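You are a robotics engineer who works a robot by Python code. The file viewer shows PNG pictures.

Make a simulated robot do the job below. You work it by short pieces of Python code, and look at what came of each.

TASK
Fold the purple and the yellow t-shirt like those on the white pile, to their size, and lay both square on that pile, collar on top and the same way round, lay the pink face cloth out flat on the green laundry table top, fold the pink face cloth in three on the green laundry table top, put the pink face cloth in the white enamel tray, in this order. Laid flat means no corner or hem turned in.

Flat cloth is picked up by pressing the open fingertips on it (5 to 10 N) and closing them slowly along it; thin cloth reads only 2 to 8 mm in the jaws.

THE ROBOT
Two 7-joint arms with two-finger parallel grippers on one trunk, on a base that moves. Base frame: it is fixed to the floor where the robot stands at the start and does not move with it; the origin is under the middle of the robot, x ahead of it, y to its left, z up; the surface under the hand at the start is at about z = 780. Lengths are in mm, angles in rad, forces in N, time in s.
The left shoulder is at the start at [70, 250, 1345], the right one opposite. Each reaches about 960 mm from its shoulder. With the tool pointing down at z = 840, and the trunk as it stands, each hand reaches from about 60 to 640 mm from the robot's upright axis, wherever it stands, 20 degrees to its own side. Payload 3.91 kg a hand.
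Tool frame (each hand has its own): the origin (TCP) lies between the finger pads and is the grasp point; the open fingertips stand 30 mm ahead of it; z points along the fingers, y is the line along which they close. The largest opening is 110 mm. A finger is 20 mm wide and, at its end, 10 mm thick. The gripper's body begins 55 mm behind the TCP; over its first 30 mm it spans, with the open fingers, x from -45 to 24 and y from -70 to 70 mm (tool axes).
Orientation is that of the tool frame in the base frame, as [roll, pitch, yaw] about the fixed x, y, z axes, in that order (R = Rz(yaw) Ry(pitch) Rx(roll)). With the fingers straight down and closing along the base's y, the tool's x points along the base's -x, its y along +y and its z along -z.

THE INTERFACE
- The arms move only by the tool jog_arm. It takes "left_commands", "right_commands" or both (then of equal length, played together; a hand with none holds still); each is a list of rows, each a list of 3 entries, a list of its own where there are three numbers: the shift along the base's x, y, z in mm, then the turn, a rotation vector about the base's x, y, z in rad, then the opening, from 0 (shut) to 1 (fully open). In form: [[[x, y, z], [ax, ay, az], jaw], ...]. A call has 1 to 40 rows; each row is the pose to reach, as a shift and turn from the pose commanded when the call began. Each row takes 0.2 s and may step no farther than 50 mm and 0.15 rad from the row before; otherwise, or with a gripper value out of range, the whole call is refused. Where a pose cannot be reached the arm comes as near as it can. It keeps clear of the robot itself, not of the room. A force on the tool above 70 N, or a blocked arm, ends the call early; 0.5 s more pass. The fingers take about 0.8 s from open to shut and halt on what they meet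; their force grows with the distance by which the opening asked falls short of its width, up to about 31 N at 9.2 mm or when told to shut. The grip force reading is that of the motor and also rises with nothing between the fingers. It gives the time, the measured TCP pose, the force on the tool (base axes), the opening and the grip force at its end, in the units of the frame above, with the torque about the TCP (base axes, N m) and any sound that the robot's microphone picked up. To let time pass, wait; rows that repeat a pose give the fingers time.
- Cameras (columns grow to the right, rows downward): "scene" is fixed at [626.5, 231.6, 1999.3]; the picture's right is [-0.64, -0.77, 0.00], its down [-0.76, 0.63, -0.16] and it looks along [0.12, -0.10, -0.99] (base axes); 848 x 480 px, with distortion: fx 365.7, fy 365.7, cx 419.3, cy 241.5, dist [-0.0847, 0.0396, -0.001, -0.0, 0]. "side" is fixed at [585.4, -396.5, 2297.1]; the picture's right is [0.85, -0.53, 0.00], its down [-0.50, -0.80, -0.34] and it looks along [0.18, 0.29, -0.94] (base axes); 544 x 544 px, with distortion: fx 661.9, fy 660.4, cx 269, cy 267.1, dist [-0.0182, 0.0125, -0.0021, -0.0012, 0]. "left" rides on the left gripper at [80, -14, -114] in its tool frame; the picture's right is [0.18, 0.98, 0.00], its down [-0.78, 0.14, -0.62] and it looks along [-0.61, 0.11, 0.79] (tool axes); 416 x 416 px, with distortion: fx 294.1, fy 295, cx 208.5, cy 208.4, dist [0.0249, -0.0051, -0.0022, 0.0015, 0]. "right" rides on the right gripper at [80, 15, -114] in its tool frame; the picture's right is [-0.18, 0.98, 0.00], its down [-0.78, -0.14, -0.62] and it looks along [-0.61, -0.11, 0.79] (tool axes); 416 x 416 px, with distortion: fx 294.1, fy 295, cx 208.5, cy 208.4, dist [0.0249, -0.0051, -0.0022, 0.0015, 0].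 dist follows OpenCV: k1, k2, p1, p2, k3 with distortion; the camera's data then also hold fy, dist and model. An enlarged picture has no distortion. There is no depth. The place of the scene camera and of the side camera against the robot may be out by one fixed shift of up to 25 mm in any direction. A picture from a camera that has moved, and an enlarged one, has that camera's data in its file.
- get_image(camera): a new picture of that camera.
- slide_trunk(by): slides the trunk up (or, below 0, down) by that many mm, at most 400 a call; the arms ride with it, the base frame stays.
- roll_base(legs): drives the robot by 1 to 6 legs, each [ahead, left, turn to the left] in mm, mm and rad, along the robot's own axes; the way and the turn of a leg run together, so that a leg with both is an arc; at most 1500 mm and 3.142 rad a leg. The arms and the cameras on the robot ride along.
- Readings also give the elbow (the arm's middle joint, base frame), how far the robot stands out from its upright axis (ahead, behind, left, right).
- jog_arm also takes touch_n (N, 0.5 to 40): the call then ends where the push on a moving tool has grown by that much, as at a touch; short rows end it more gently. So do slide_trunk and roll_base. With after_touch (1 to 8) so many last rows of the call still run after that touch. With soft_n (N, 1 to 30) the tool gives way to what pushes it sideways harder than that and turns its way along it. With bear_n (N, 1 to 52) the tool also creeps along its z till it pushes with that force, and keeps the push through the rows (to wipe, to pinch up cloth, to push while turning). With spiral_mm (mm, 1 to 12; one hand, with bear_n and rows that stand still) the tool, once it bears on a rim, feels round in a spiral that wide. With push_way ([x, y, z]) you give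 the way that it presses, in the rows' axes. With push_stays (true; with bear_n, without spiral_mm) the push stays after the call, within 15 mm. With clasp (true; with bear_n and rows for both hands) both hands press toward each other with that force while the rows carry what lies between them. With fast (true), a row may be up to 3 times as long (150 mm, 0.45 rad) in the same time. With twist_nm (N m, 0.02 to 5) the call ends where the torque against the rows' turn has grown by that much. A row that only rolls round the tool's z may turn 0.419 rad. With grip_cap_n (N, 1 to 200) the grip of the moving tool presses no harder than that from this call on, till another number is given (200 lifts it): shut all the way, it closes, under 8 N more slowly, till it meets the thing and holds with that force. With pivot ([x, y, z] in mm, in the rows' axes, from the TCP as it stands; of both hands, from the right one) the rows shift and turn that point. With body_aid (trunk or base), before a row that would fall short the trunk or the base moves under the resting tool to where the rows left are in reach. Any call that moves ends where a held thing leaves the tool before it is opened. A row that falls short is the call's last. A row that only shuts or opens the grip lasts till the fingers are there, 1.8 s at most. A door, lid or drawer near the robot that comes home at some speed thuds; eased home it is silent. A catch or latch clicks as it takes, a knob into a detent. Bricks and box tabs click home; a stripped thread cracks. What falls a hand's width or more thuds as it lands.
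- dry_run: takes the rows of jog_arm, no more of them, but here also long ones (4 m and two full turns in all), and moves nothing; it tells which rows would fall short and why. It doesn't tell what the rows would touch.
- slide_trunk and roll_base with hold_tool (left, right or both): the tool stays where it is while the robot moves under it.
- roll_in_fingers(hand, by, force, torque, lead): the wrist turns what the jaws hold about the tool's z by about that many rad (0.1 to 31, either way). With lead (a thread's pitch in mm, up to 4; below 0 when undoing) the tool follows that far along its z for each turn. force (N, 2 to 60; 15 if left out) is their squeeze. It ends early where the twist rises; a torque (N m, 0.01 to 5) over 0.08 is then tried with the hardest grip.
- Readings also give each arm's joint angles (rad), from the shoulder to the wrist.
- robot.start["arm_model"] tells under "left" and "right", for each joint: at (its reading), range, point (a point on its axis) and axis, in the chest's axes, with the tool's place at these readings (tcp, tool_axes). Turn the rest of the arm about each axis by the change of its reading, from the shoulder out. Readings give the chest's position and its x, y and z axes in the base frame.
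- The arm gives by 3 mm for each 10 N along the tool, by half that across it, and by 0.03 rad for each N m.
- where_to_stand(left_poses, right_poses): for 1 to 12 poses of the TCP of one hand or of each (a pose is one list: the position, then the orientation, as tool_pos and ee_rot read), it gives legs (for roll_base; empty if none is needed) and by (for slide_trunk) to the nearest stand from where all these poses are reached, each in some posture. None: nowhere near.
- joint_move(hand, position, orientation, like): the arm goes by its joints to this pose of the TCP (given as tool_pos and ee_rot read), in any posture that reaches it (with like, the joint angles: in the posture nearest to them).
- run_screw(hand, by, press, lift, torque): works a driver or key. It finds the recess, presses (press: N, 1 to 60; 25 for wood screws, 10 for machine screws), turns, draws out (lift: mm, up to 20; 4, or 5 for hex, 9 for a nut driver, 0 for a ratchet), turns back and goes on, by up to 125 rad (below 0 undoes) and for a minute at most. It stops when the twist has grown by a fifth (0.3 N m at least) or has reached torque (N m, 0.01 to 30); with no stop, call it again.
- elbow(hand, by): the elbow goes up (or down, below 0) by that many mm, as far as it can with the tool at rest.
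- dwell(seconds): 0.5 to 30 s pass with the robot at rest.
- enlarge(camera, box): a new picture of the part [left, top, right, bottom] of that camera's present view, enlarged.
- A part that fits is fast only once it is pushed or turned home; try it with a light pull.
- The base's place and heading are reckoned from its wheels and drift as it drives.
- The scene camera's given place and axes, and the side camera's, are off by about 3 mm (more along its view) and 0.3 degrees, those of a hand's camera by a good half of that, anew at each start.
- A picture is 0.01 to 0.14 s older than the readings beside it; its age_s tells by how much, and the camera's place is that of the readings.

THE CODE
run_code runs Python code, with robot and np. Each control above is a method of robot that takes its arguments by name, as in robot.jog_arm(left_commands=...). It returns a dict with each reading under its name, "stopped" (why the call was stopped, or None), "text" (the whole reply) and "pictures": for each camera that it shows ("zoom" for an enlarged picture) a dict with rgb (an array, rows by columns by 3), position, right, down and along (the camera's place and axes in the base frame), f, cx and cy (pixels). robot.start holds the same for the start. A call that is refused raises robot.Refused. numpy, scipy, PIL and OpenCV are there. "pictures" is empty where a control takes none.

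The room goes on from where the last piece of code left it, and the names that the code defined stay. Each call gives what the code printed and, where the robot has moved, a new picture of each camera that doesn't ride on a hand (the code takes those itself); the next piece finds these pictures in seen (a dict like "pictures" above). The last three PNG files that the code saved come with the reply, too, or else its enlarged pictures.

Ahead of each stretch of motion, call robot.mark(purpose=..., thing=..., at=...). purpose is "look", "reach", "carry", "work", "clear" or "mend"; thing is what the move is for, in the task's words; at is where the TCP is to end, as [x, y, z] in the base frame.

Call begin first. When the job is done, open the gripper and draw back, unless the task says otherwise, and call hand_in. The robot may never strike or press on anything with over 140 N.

Request:
begin()

```text
The code runs in /workdir/runs/start0.
time: 0.0
left_tool_pos: [599.9, 249.4, 963.3]
left_ee_rot: [3.142, -0.002, -3.14]
left_wrist_force: [0.0, 0.0, 0.0]
left_torque: [0.0, 0.0, 0.0]
left_width: 109.9
left_finger_force: 0.0
left_joint angles: [0.485, 0.253, -0.269, 1.627, 0.382, -2.023, 0.305]
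left_elbow: [268.0, 345.0, 1010.0]
right_tool_pos: [489.6, -119.9, 1110.6]
right_ee_rot: [3.138, 0.007, 3.138]
right_wrist_force: [0.0, 0.0, 0.0]
right_torque: [0.0, 0.0, 0.0]
right_width: 109.9
right_finger_force: 0.1
right_joint angles: [1.55, 0.66, -1.665, 2.047, -1.646, 1.478, -1.745]
right_elbow: [397.8, -478.9, 1337.0]
trunk travel left (down, up): [-780.0, 160.0]
robot x, y, heading: [1.7, -3.4, 0.001]
stands out: [650.0, 290.0, 420.0, 550.0]
chest position: [5.0, -0.3, 1345.0]
chest axes: [[1.0, 0.0, -0.0038], [0.0, 1.0, 0.0001], [0.0038, -0.0001, 1.0]]
at 0 s; pictures: scene, side
```

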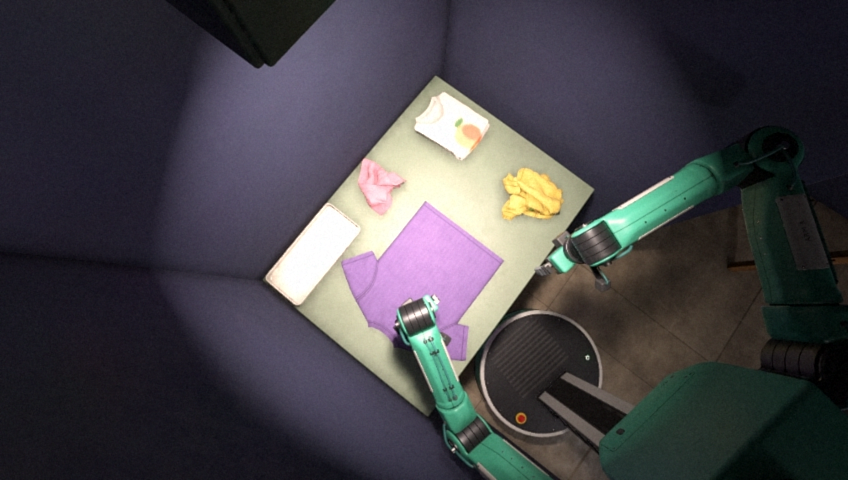

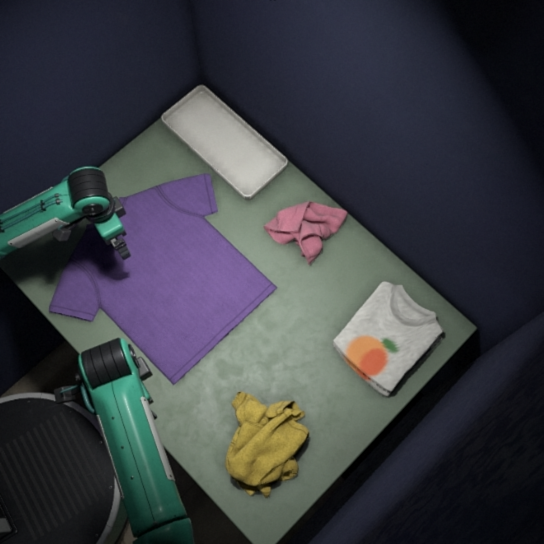

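```python
import numpy as np, cv2, json
from PIL import Image
print(robot.start.keys())
for k,v in robot.start.items():
    if k not in ('pictures','text'): print(k, v)
for c,p in robot.start['pictures'].items():
    print(c,{k:(v if k!='rgb' else v.shape) for k,v in p.items()})
```

```text
dict_keys(['stopped', 'text', 'time', 'left_tool_pos', 'left_ee_rot', 'left_wrist_force', 'left_torque', 'left_width', 'left_finger_force', 'left_joint angles', 'left_elbow', 'right_tool_pos', 'right_ee_rot', 'right_wrist_force', 'right_torque', 'right_width', 'right_finger_force', 'right_joint angles', 'right_elbow', 'trunk travel left (down, up)', 'robot x, y, heading', 'stands out', 'chest position', 'chest axes', 'pictures', 'arm_model'])
stopped None
time 0.0
left_tool_pos [599.9, 249.4, 963.3]
left_ee_rot [3.142, -0.002, -3.14]
left_wrist_force [0.0, 0.0, 0.0]
left_torque [0.0, 0.0, 0.0]
left_width 109.9
left_finger_force 0.0
left_joint angles [0.485, 0.253, -0.269, 1.627, 0.382, -2.023, 0.305]
left_elbow [268.0, 345.0, 1010.0]
right_tool_pos [489.6, -119.9, 1110.6]
right_ee_rot [3.138, 0.007, 3.138]
right_wrist_force [0.0, 0.0, 0.0]
right_torque [0.0, 0.0, 0.0]
right_width 109.9
right_finger_force 0.1
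right_joint angles [1.55, 0.66, -1.665, 2.047, -1.646, 1.478, -1.745]
right_elbow [397.8, -478.9, 1337.0]
trunk travel left (down, up) [-780.0, 160.0]
robot x, y, heading [1.7, -3.4, 0.001]
stands out [650.0, 290.0, 420.0, 550.0]
chest position [5.0, -0.3, 1345.0]
chest axes [[1.0, 0.0, -0.0038], [0.0, 1.0, 0.0001], [0.0038, -0.0001, 1.0]]
arm_model {'left': {'at': [0.4852, 0.2522, -0.26808, 1.6263, 0.38223, -2.02301, 0.30561], 'range': [[-1.15192, 2.96706], [-0.40143, 2.56563], [-2.56563, 2.56563], [0.03491, 2.51327], [-2.86234, 2.86234], [-2.00713, 2.00713], [-3.00197, 3.00197]], 'point': [[64.8, 174.5, 0.6], [64.8, 250.1, 0.6], [119.4, 280.1, -102.0], [264.4, 344.8, -333.5], [375.8, 317.5, -297.9], [591.1, 249.6, -186.8], [591.4, 249.6, -241.8]], 'axis': [[0.0, -1.0, 0.0001], [0.8828, 0.0, 0.4698], [-0.4549, -0.2495, 0.8549], [-0.1208, -0.9338, -0.3368], [-0.8557, 0.2699, -0.4414], [-0.2998, -0.954, -0.0022], [-0.0054, -0.0006, 1.0]], 'slides': [False, False, False, False, False, False, False], 'tcp': [592.1, 249.7, -376.8], 'tool_axes': [[-1.0, -0.0011, -0.0054], [-0.0011, 1.0, 0.0006], [0.0054, 0.0006, -1.0]]}, 'right': {'at': [1.55003, 0.65921, -1.66557, 2.04797, -1.6455, 1.47794, -1.74533], 'range': [[-1.15192, 2.96706], [-0.40143, 2.56563], [-2.56563, 2.56563], [0.03491, 2.51327], [-2.86234, 2.86234], [-2.00713, 2.00713], [-3.00197, 3.00197]], 'point': [[64.8, -174.3, 0.6], [64.8, -249.9, 0.6], [159.7, -323.4, -1.0], [393.1, -479.1, -6.8], [433.7, -366.7, -18.4], [478.3, -120.1, -40.3], [479.2, -119.9, -95.3]], 'axis': [[0.0, -1.0, 0.0001], [-0.017, -0.0001, -0.9999], [0.7903, -0.6125, -0.0133], [0.0749, 0.0749, 0.9944], [0.1773, 0.9803, -0.0872], [-0.9842, 0.1767, -0.0143], [0.0151, 0.0029, -0.9999]], 'slides': [False, False, False, False, False, False, False],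 'tcp': [481.2, -119.5, -230.3], 'tool_axes': [[-0.9999, 0.003, -0.0151], [0.003, 1.0, 0.0029], [0.0151, 0.0029, -0.9999]]}}
scene {'position': array([ 626.5,  231.6, 1999.3]), 'right': array([-0.6396, -0.7687,  0.    ]), 'down': array([-0.759 ,  0.6315, -0.1584]), 'along': array([ 0.1217, -0.1013, -0.9874]), 'f': 365.7, 'cx': 419.3, 'cy': 241.5, 'fy': 365.7, 'dist': array([-0.0847,  0.0396, -0.001 , -0.    ,  0.    ]), 'model': 'radial', 'age_s': 0.028, 'rgb': (480, 848, 3)}
right {'position': array([ 409.4, -104.8, 1223.6]), 'right': array([0.1811, 0.9834, 0.0042]), 'down': array([ 0.7712, -0.1447,  0.6199]), 'along': array([ 0.6102, -0.109 , -0.7847]), 'f': 294.1, 'cx': 208.5, 'cy': 208.4, 'fy': 295.0, 'dist': array([ 0.0249, -0.0051, -0.0022,  0.0015,  0.    ]), 'model': 'radial', 'age_s': 0.052, 'rgb': (416, 416, 3)}
left {'position': array([ 520. ,  235.3, 1077.3]), 'right': array([-0.1794,  0.9838,  0.0014]), 'down': array([0.7775, 0.1408, 0.613 ]), 'along': array([ 0.6027,  0.1111, -0.7902]), 'f': 294.1, 'cx': 208.5, 'cy': 208.4, 'fy': 295.0, 'dist': array([ 0.0249, -0.0051, -0.0022,  0.0015,  0.    ]), 'model': 'radial', 'age_s': 0.037, 'rgb': (416, 416, 3)}
side {'position': array([ 585.4, -396.5, 2297.1]), 'right': array([ 0.8458, -0.5335,  0.    ]), 'down': array([-0.5014, -0.795 , -0.3415]), 'along': array([ 0.1822,  0.2889, -0.9399]), 'f': 661.9, 'cx': 269.0, 'cy': 267.1, 'fy': 660.4, 'dist': array([-0.0182,  0.0125, -0.0021, -0.0012,  0.    ]), 'model': 'radial', 'age_s': 0.034, 'rgb': (544, 544, 3)}
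at 0 s; pictures: none, as the robot has not moved
```

```python
from scipy.spatial.transform import Rotation as Rot
def _K(p):
    return np.array([[p['f'],0,p['cx']],[0,p.get('fy',p['f']),p['cy']],[0,0,1.]]), np.array(p.get('dist',np.zeros(5)),float)
OFF={'scene':np.zeros(3),'side':np.zeros(3)}
def w2p(p,P,off=None):
    P=np.asarray(P,float); sh=P.shape[:-1]
    Q=P.reshape(-1,3)-(np.array(p['position'])+(0 if off is None else off))
    R=np.array([p['right'],p['down'],p['along']]); C=Q@R.T
    K,d=_K(p); x=C[:,0]/C[:,2]; y=C[:,1]/C[:,2]; r2=x*x+y*y
    k=1+d[0]*r2+d[1]*r2**2+d[4]*r2**3
    xd=x*k+2*d[2]*x*y+d[3]*(r2+2*x*x); yd=y*k+d[2]*(r2+2*y*y)+2*d[3]*x*y
    uv=np.stack([K[0,0]*xd+K[0,2],K[1,1]*yd+K[1,2]],-1); uv[C[:,2]<=0]=-1e5
    return uv.reshape(sh+(2,))
def ray(p,uv):
    K,d=_K(p); n=cv2.undistortPoints(np.array(uv,float).reshape(-1,1,2),K,d).reshape(-1,2)
    R=np.array([p['right'],p['down'],p['along']])
    D=np.c_[n,np.ones(len(n))]@R
    return D/np.linalg.norm(D,axis=1,keepdims=True)
def p2w(p,uv,z,off=None):
    D=ray(p,uv); o=np.array(p['position'])+(0 if off is None else off)
    return o+D*((z-o[2])/D[:,2])[:,None]
def topview(p,x0,x1,y0,y1,z=780,s=1.0,off=None,grid=50,gain=1.0):
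    # picture: up = +x, left = +y
    H=int((x1-x0)*s);W=int((y1-y0)*s)
    X=x1-(np.arange(H)+.5)/s; Y=y1-(np.arange(W)+.5)/s
    XX,YY=np.meshgrid(X,Y,indexing='ij')
    uv=w2p(p,np.stack([XX,YY,np.full_like(XX,z)],-1),off).astype(np.float32)
    im=cv2.remap(p['rgb'],uv[...,0],uv[...,1],cv2.INTER_CUBIC)
    im=np.clip(im.astype(float)*gain,0,255).astype(np.uint8)
    return addgrid(im,x0,x1,y0,y1,s,grid) if grid else im
def addgrid(im,x0,x1,y0,y1,s,grid):
    im=np.ascontiguousarray(im); H,W=im.shape[:2]
    ov=im.copy()
    for x in np.arange(np.ceil(x0/grid)*grid,x1+1,grid):
        r=int((x1-x)*s); cv2.line(ov,(0,r),(W,r),(0,255,255),1)
    for y in np.arange(np.ceil(y0/grid)*grid,y1+1,grid):
        c=int((y1-y)*s); cv2.line(ov,(c,0),(c,H),(0,255,255),1)
    im=cv2.addWeighted(ov,0.18,im,0.82,0)
    for x in np.arange(np.ceil(x0/grid)*grid,x1+1,grid):
        r=int((x1-x)*s); cv2.putText(im,str(int(x)),(1,r+4),0,0.38,(255,255,255),1,cv2.LINE_AA)
    for y in np.arange(np.ceil(y0/grid)*grid,y1+1,grid):
        c=int((y1-y)*s); cv2.putText(im,str(int(y)),(c-13,11),0,0.38,(255,255,255),1,cv2.LINE_AA)
    return im
def save(im,n): Image.fromarray(im).save(n)
P0=robot.start['pictures']
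save(topview(P0['side'],300,1300,-650,700,s=0.9),'a.png')
save(topview(P0['scene'],300,1300,-650,700,s=0.9),'b.png')
save(np.hstack([P0['left']['rgb'],P0['right']['rgb']]),'c.png')
```

```text
at 0 s; pictures: a.png, b.png, c.png
```

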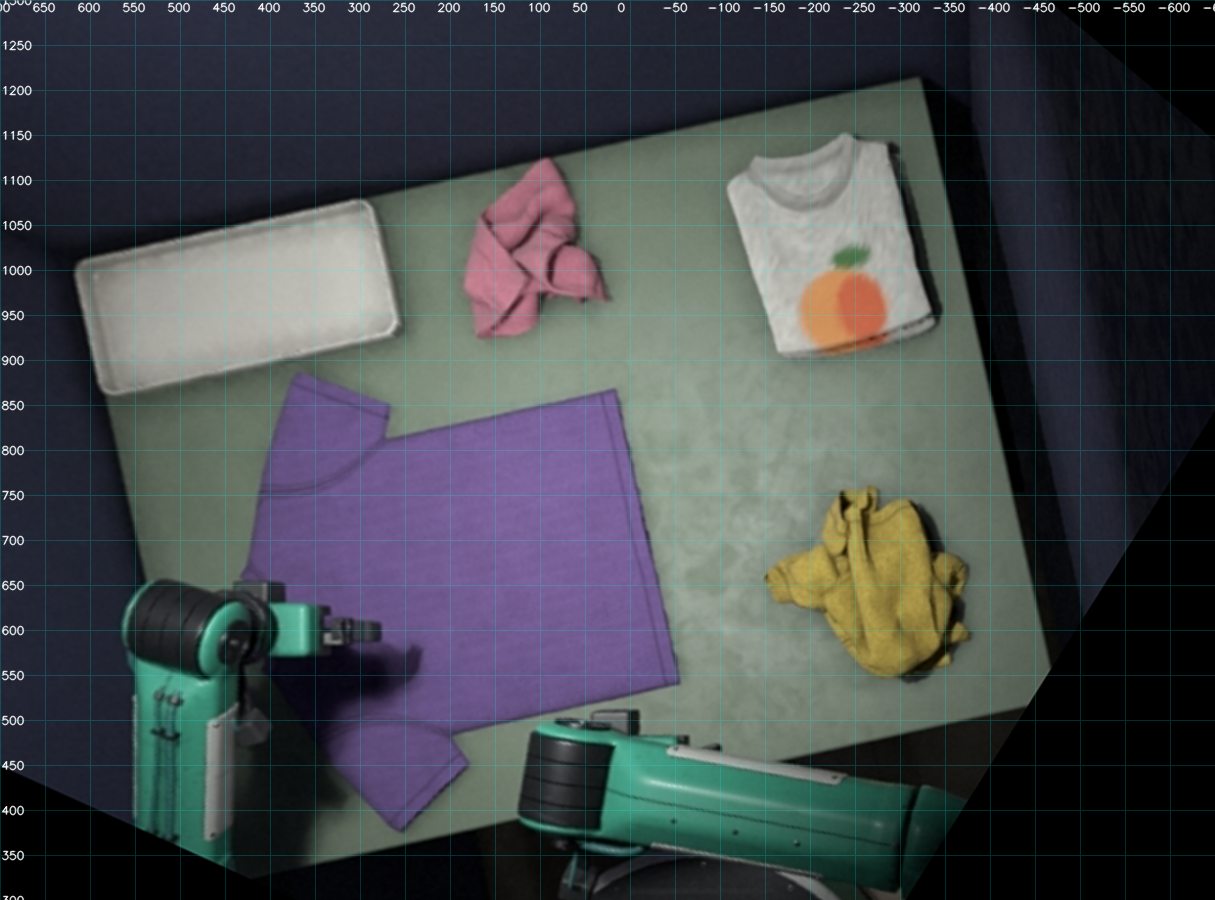

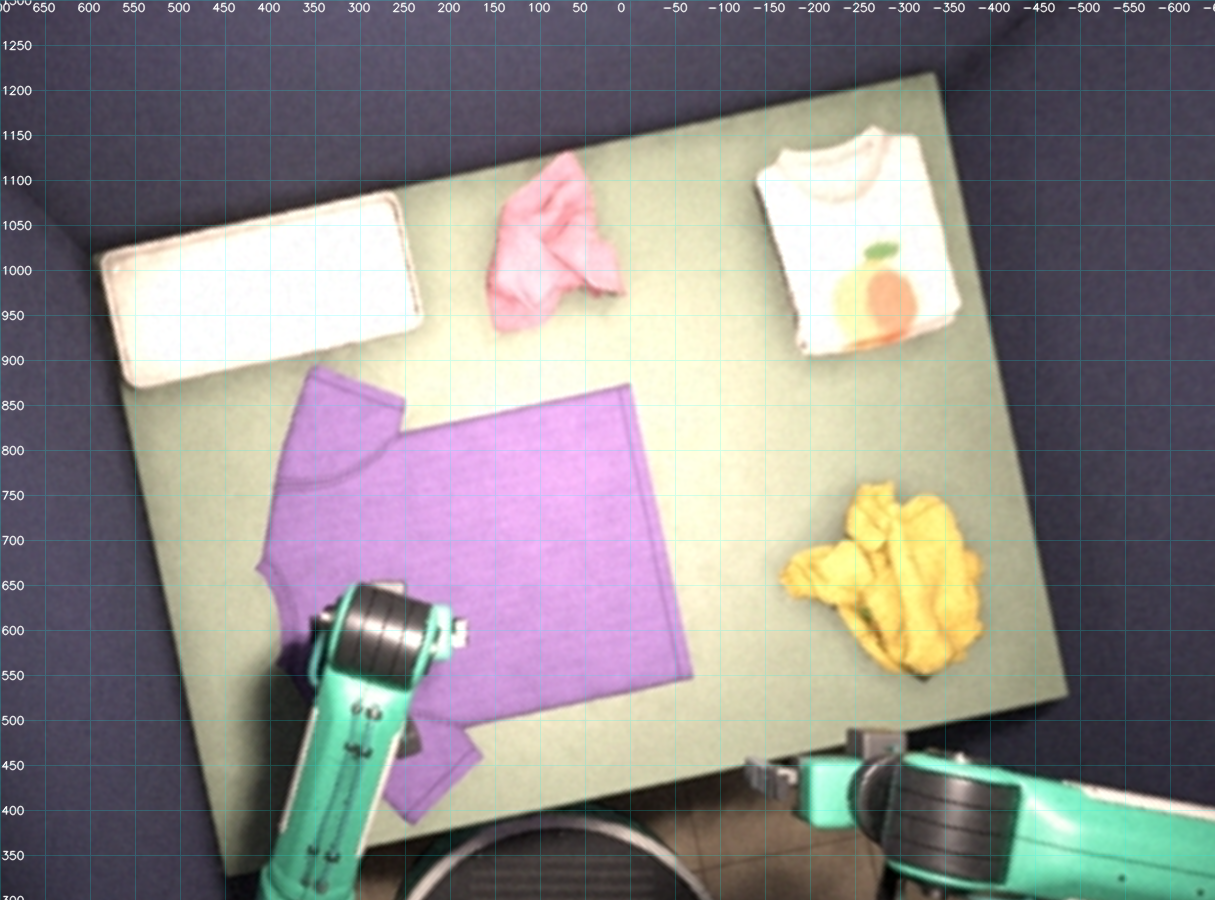

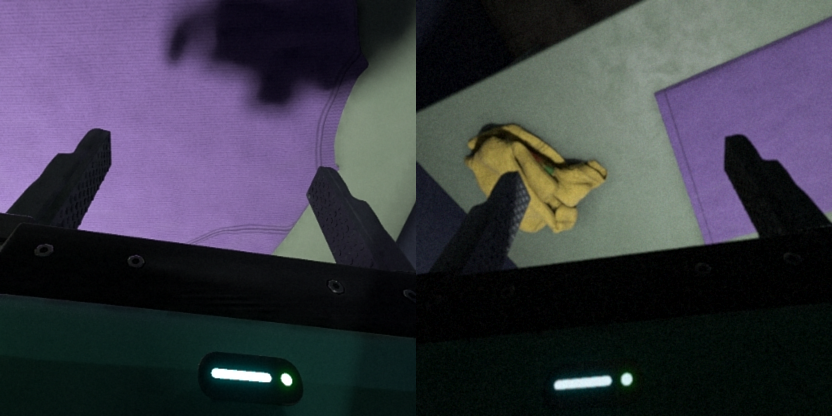

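```python
z1=robot.enlarge(camera='side',box=[320,270,456,406])['pictures']['zoom']
print({k:(v if k!='rgb' else v.shape) for k,v in z1.items()})
z2=robot.enlarge(camera='scene',box=[405,80,500,175])['pictures']['zoom']
z3=robot.enlarge(camera='side',box=[205,380,325,500])['pictures']['zoom']
save(z1['rgb'],'a.png');save(z2['rgb'],'b.png');save(z3['rgb'],'c.png')
print(z2['rgb'].shape,z3['rgb'].shape)
```

```text
{'position': array([ 585.4, -396.5, 2297.1]), 'right': array([ 0.8458, -0.5335,  0.    ]), 'down': array([-0.5014, -0.795 , -0.3415]), 'along': array([ 0.1822,  0.2889, -0.9399]), 'f': 2627.4, 'cx': -202.1, 'cy': -11.5, 'age_s': 0.034, 'rgb': (544, 544, 3)}
(482, 848, 3) (544, 544, 3)
at 0 s; pictures: a.png, b.png, c.png
```

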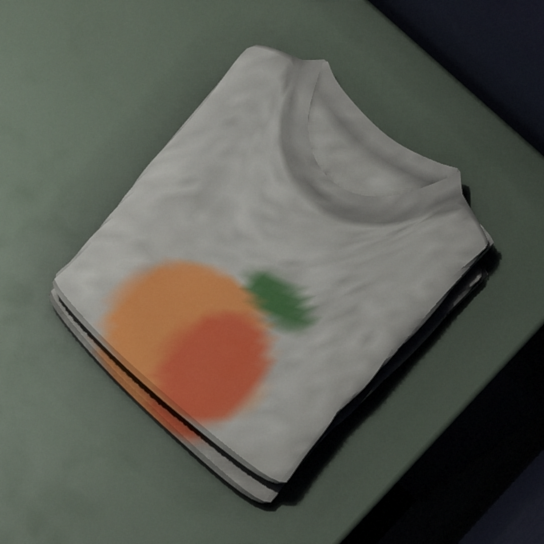

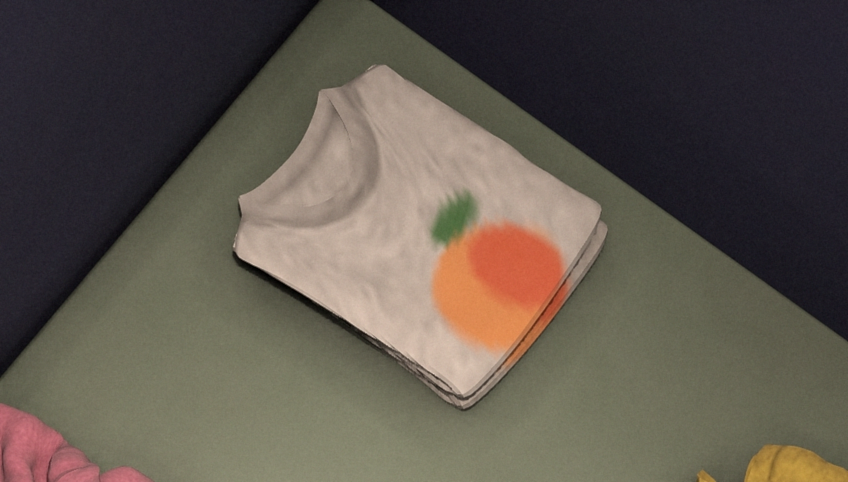

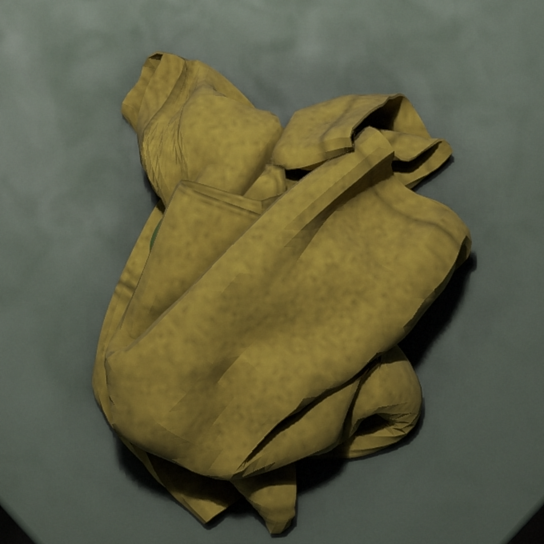

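```python
BASE={c:P0[c] for c in ('scene','side')}
def zoom(cam,box):
    return robot.enlarge(camera=cam,box=[int(b) for b in box])['pictures']['zoom']
def zoom_at(cam,P,rad,off=None,p=None):
    p=p or BASE[cam]
    P=np.array(P,float)
    pts=P+np.array([[rad,0,0],[-rad,0,0],[0,rad,0],[0,-rad,0]])
    uv=w2p(p,pts,off); c=uv.mean(0); h=max(np.abs(uv-c).max(),8)
    H,W=p['rgb'].shape[:2]
    box=[max(0,c[0]-h),max(0,c[1]-h),min(W,c[0]+h),min(H,c[1]+h)]
    return zoom(cam,box)
def sharp_top(cam,x0,x1,y0,y1,z=780,s=1.0,off=None,grid=50,gain=1.0,ret=False):
    p=BASE[cam]
    uv=w2p(p,np.array([[x,y,z] for x in (x0,x1) for y in (y0,y1)]),off)
    H,W=p['rgb'].shape[:2]
    box=[max(0,uv[:,0].min()-2),max(0,uv[:,1].min()-2),min(W,uv[:,0].max()+2),min(H,uv[:,1].max()+2)]
    zz=zoom(cam,box)
    im=topview(zz,x0,x1,y0,y1,z,s,off,grid,gain)
    return (im,zz) if ret else im
save(sharp_top('side',330,930,-100,500,s=1.6,gain=1.3),'a.png')
save(sharp_top('scene',330,930,-100,500,s=1.6),'b.png')
l=zoom('left',[208,0,416,280]); 
save(l['rgb'],'c.png')
```

```text
at 0 s; pictures: a.png, b.png, c.png
```

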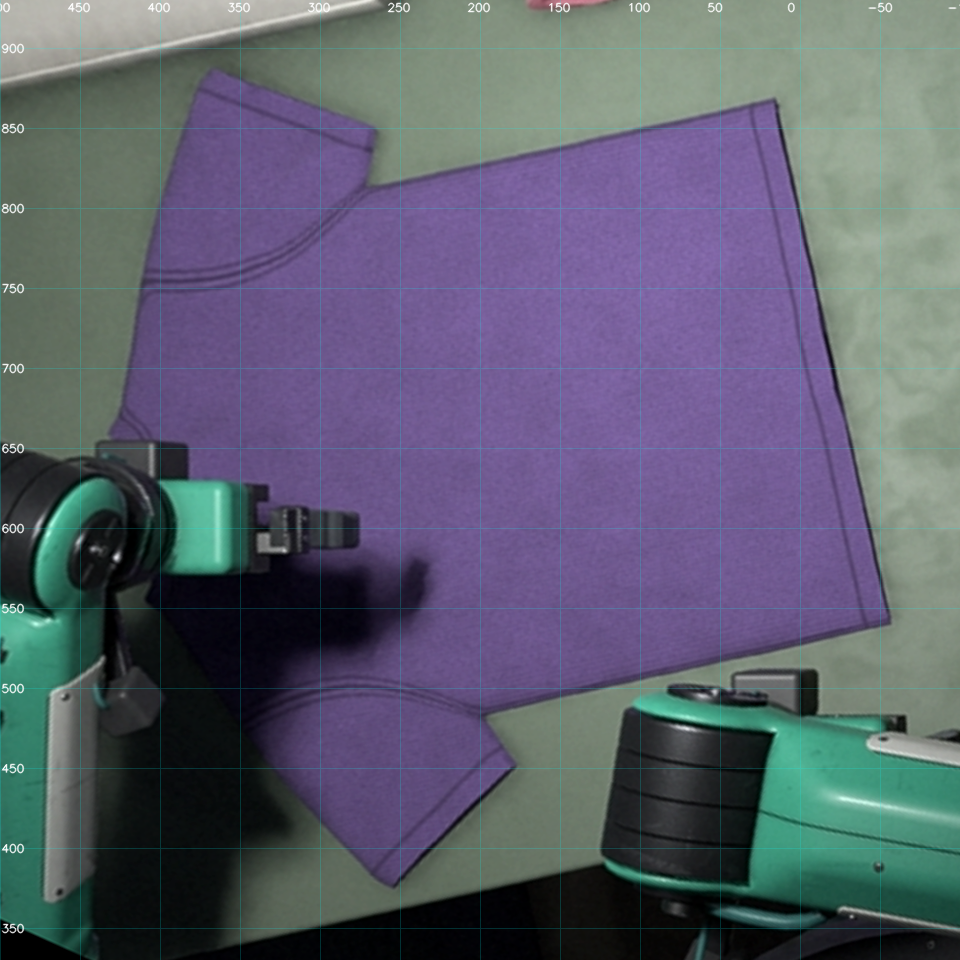

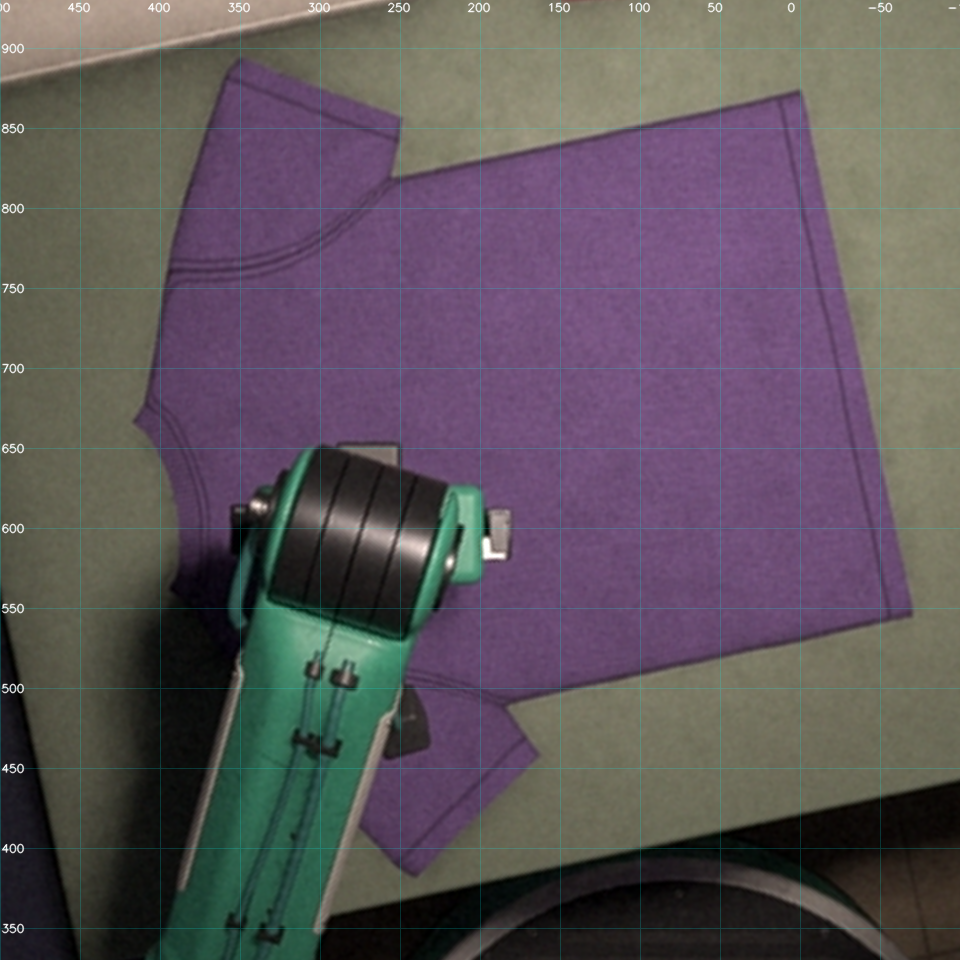

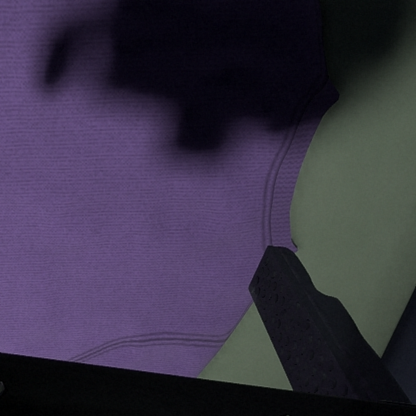

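```python
zl=zoom('left',[0,0,416,416]); zr=zoom('right',[0,0,416,416])
save(topview(P0['left'],430,830,100,500,z=780,s=2,gain=1.5),'a.png')
save(topview(P0['right'],380,900,-480,120,z=780,s=1.6,gain=1.5),'b.png')
save(sharp_top('side',380,900,-480,120,s=1.6,gain=1.3),'c.png')
```

```text
at 0 s; pictures: a.png, b.png, c.png
```

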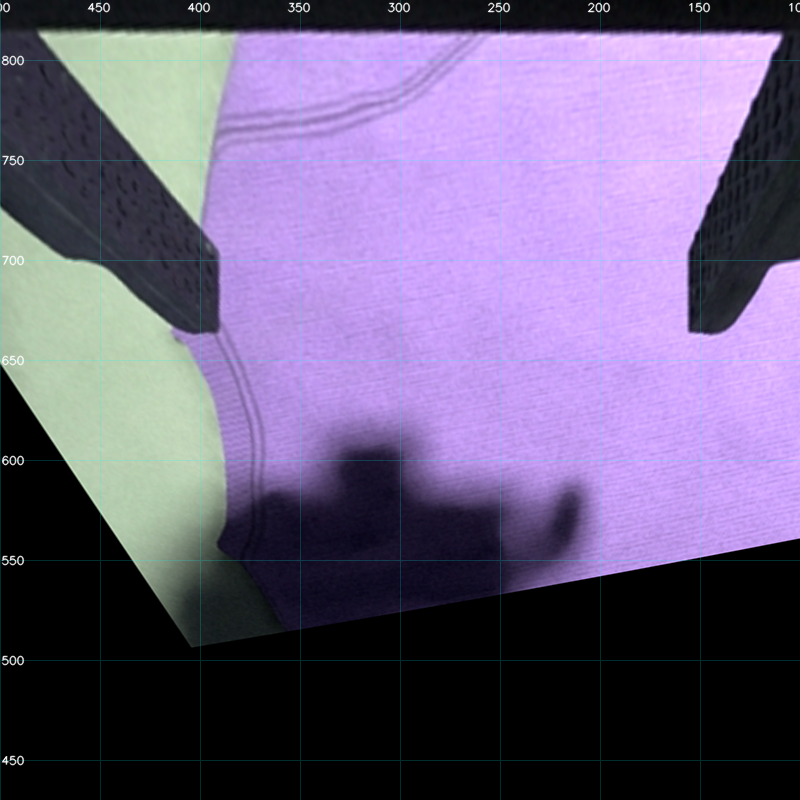

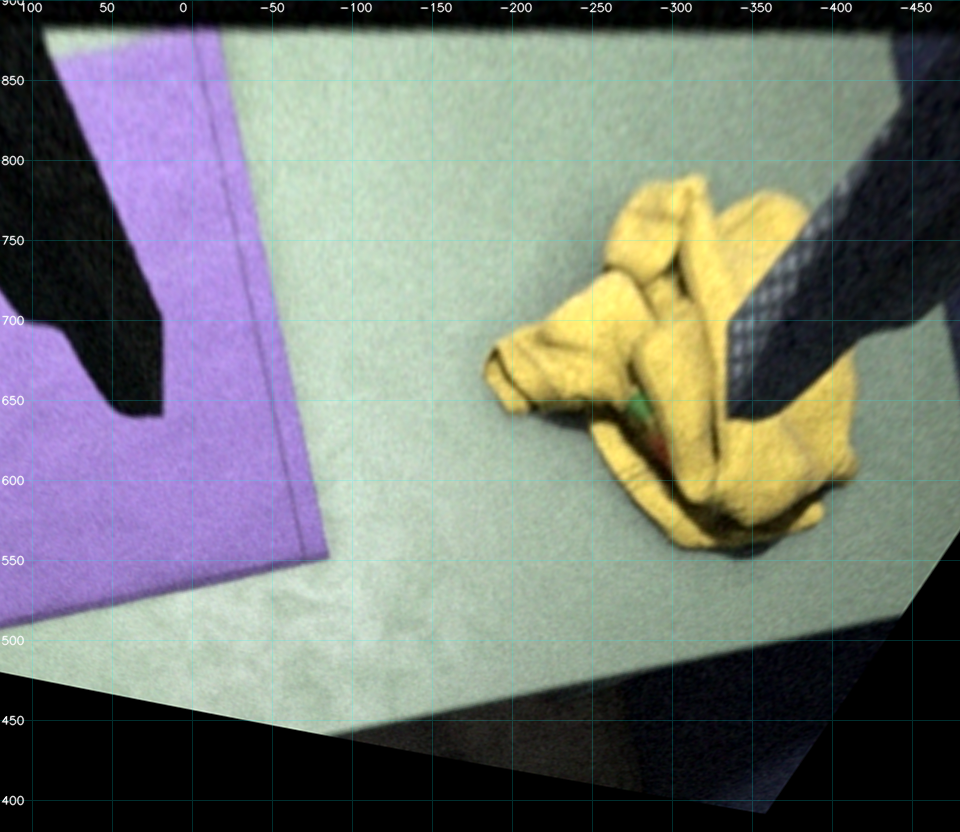

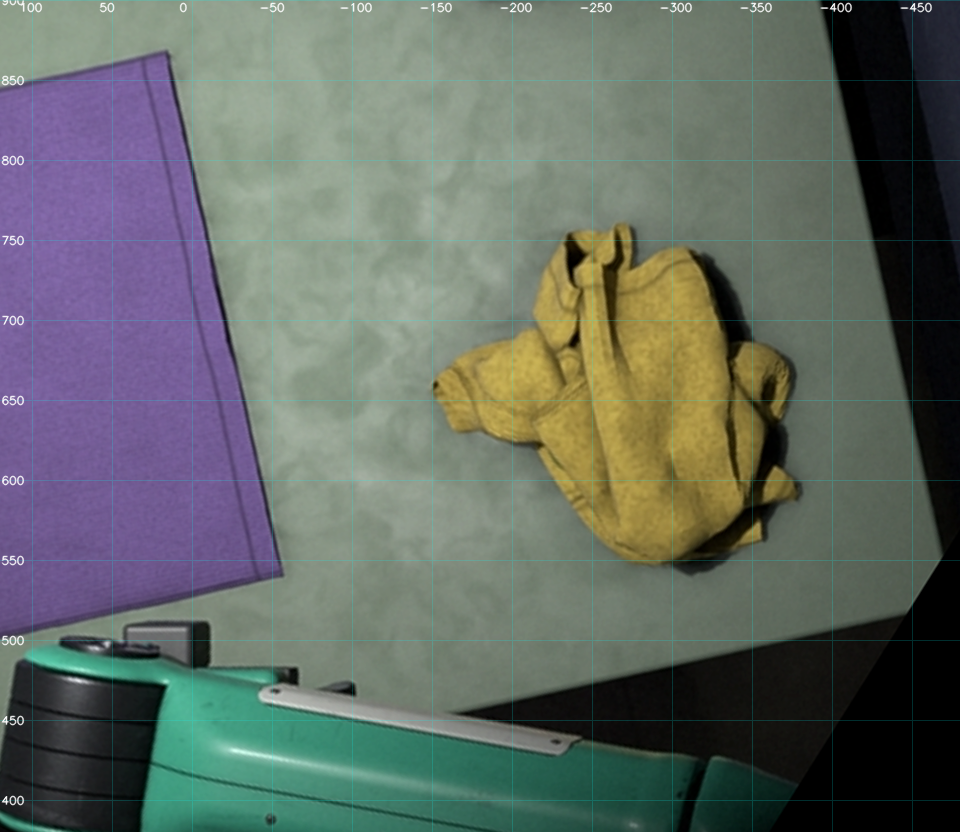

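```python
def gam(im,g=0.5): return (255*(im/255.)**g).astype(np.uint8)
save(cv2.resize(gam(P0['scene']['rgb']),None,fx=1.8,fy=1.8,interpolation=cv2.INTER_CUBIC),'a.png')
save(cv2.resize(gam(P0['side']['rgb']),None,fx=1.8,fy=1.8,interpolation=cv2.INTER_CUBIC),'b.png')
zz=zoom('scene',[400,170,848,480]); save(cv2.resize(gam(zz['rgb']),None,fx=1.6,fy=1.6),'c.png')
```

```text
at 0 s; pictures: a.png, b.png, c.png
```

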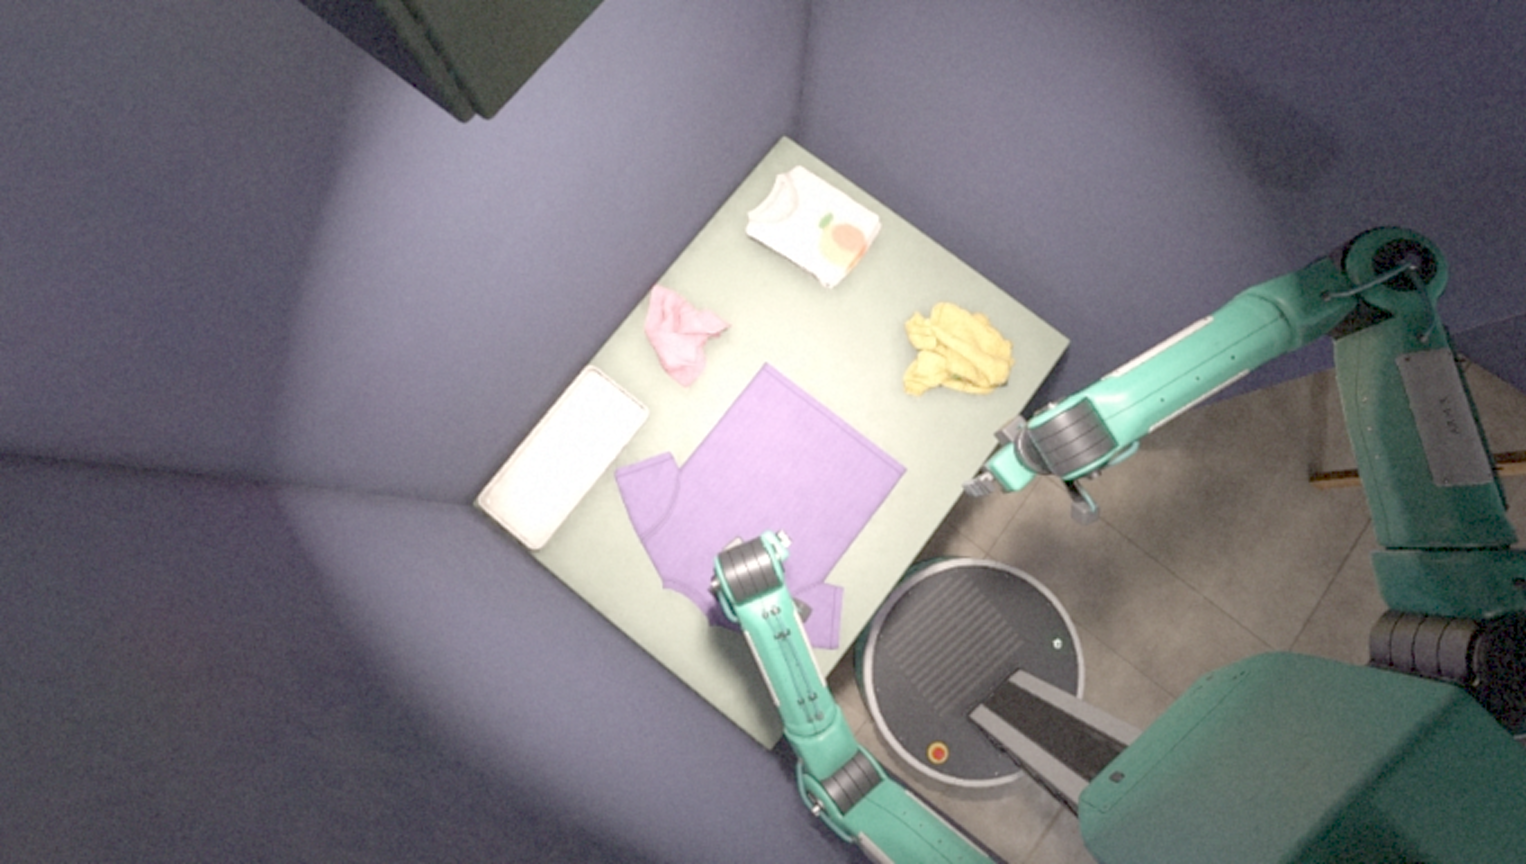

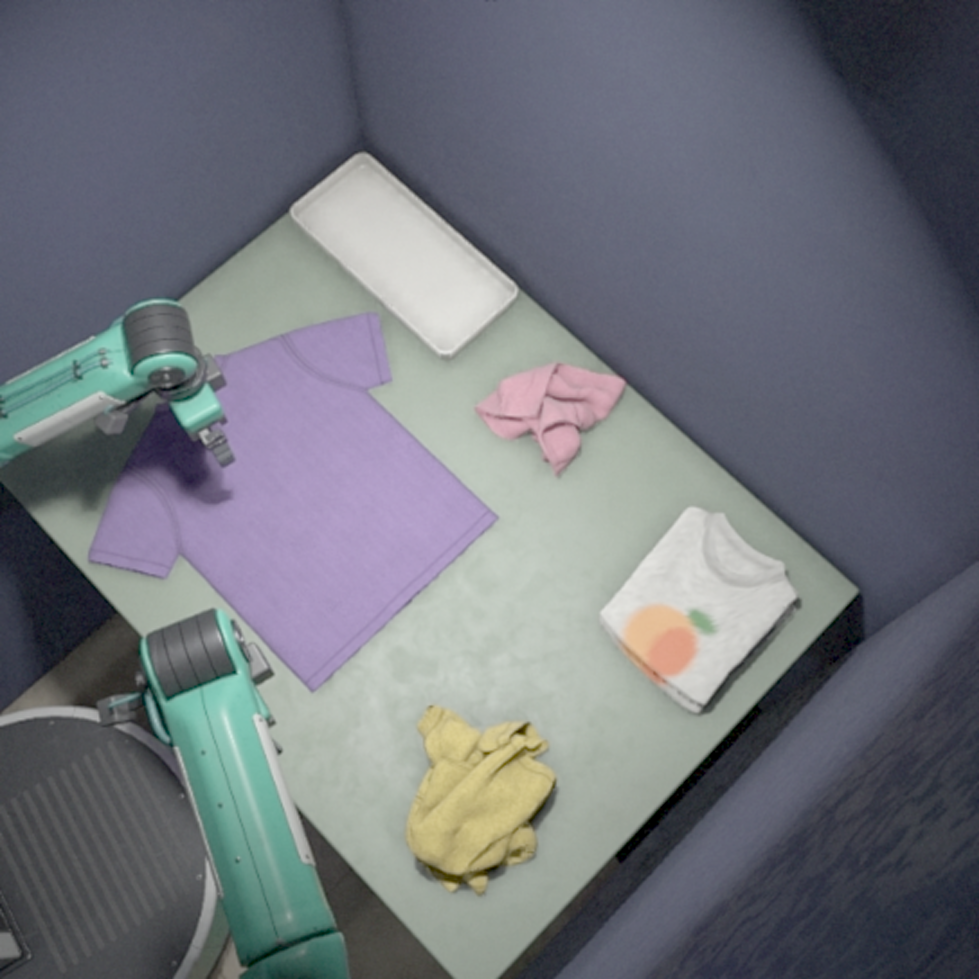

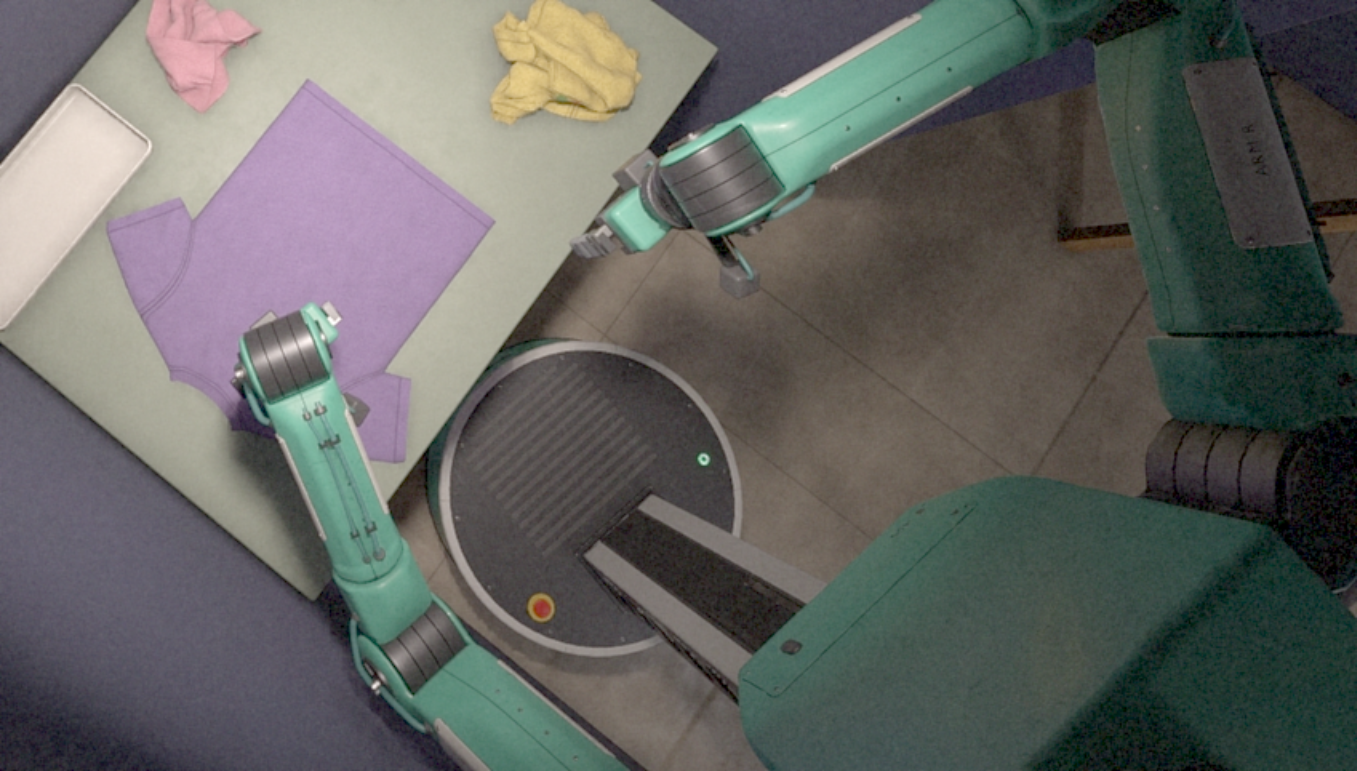

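```python
sc=P0['scene']; sd=P0['side']
TH=np.radians(12.05)
U=np.array([np.cos(TH),np.sin(TH),0]);V=np.array([-np.sin(TH),np.cos(TH),0]);Z=np.array([0,0,1.])
RT=np.array([U,V,Z])
def b2t(P): return np.asarray(P,float)@RT.T
def t2b(Q): return np.asarray(Q,float)@RT
def ttop(p,u0,u1,v0,v1,z=780,s=1.0,off=None,grid=50,gain=1.0,g=1.0):
    H=int((u1-u0)*s);W=int((v1-v0)*s)
    X=u1-(np.arange(H)+.5)/s; Y=v1-(np.arange(W)+.5)/s
    XX,YY=np.meshgrid(X,Y,indexing='ij')
    uv=w2p(p,t2b(np.stack([XX,YY,np.full_like(XX,z)],-1)),off).astype(np.float32)
    im=cv2.remap(p['rgb'],uv[...,0],uv[...,1],cv2.INTER_CUBIC)
    im=np.clip(255*(im/255.)**g*gain,0,255).astype(np.uint8)
    return addgrid(im,u0,u1,v0,v1,s,grid) if grid else im
save(ttop(sc,-900,1300,-1700,900,z=0,s=0.45,grid=200,g=0.5),'a.png')
save(ttop(sd,-200,1500,-1000,900,z=0,s=0.5,grid=100,g=0.5),'b.png')
save(ttop(sd,300,1300,-750,600,z=780,s=0.8,grid=100,g=0.5),'c.png')
```

```text
at 0 s; pictures: a.png, b.png, c.png
```

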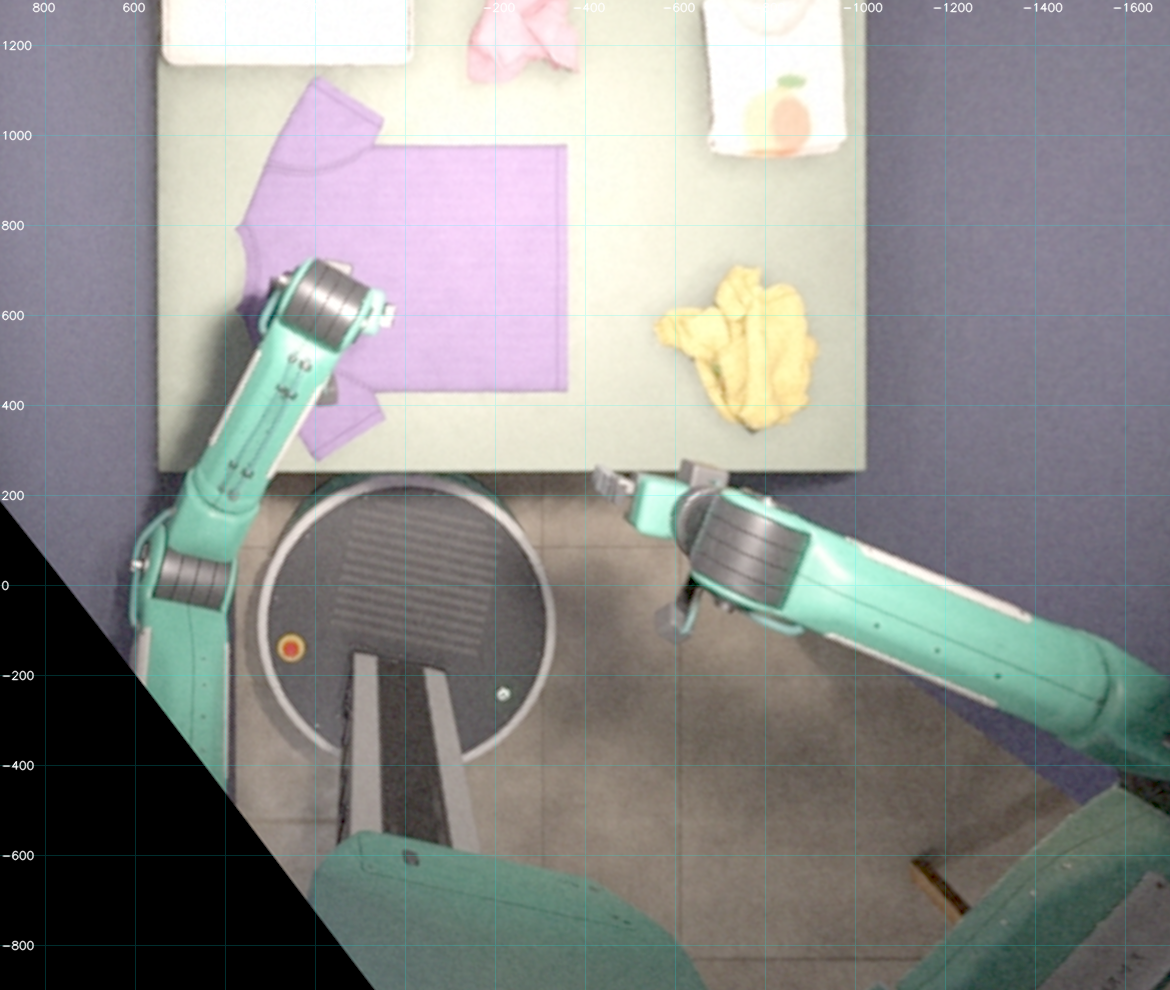

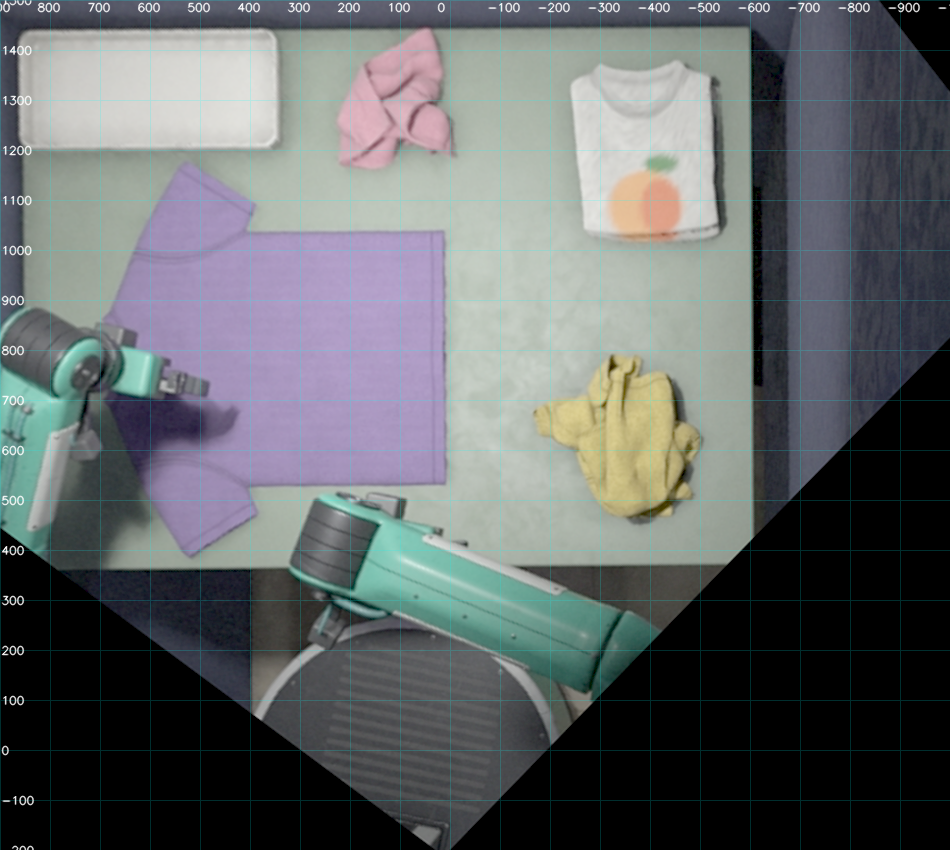

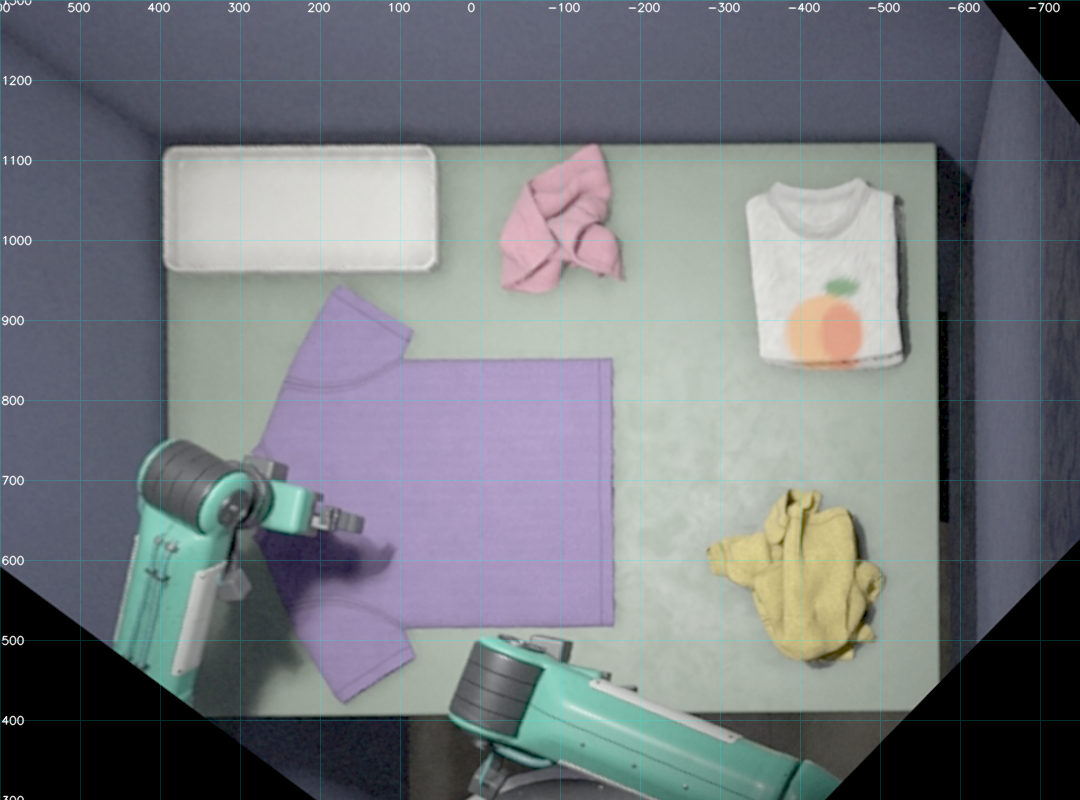

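```python
def pose_t(u,v,z,yaw=0.):
    p=t2b([u,v,z]); return [float(p[0]),float(p[1]),float(p[2]),np.pi,0.,float(np.pi+TH+yaw)]
r=robot.where_to_stand(right_poses=[pose_t(1050,-450,850)]); print(r['text'])
r=robot.where_to_stand(right_poses=[pose_t(1050,-520,850)],left_poses=[pose_t(1050,-380,850)]); print(r['text'])
r=robot.where_to_stand(right_poses=[pose_t(850,-170,810)],left_poses=[pose_t(930,150,810)]); print(r['text'])
r=robot.dry_run(left_commands=[[[100,0,-150],[0,0,0],1],[[150,0,-150],[0,0,0],1],[[200,0,-150],[0,0,0],1],[[300,0,-150],[0,0,0],1]]); print(r)
```

```text
legs: [[450.0, -75.0, 0.0]]
by: -200.0
legs: [[450.0, -75.0, 0.0]]
by: -300.0
legs: [[300.0, 0.0, 0.0]]
by: -100.0
{'stopped': None, 'text': 'left hand would fall short: row 3, 4 (row 3: the arm is stretched; short by 38.0 mm and 0.0 rad; no clear posture reaches the last pose from here; it does with the base 200.0 mm ahead and 0.0 to the left; with body_aid the robot looks for a place from which the rows are in reach)', 'left hand would fall short': 'row 3, 4 (row 3: the arm is stretched; short by 38.0 mm and 0.0 rad; no clear posture reaches the last pose from here; it does with the base 200.0 mm ahead and 0.0 to the left; with body_aid the robot looks for a place from which the rows are in reach)', 'pictures': {}}
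at 0 s; pictures: scene, side
```

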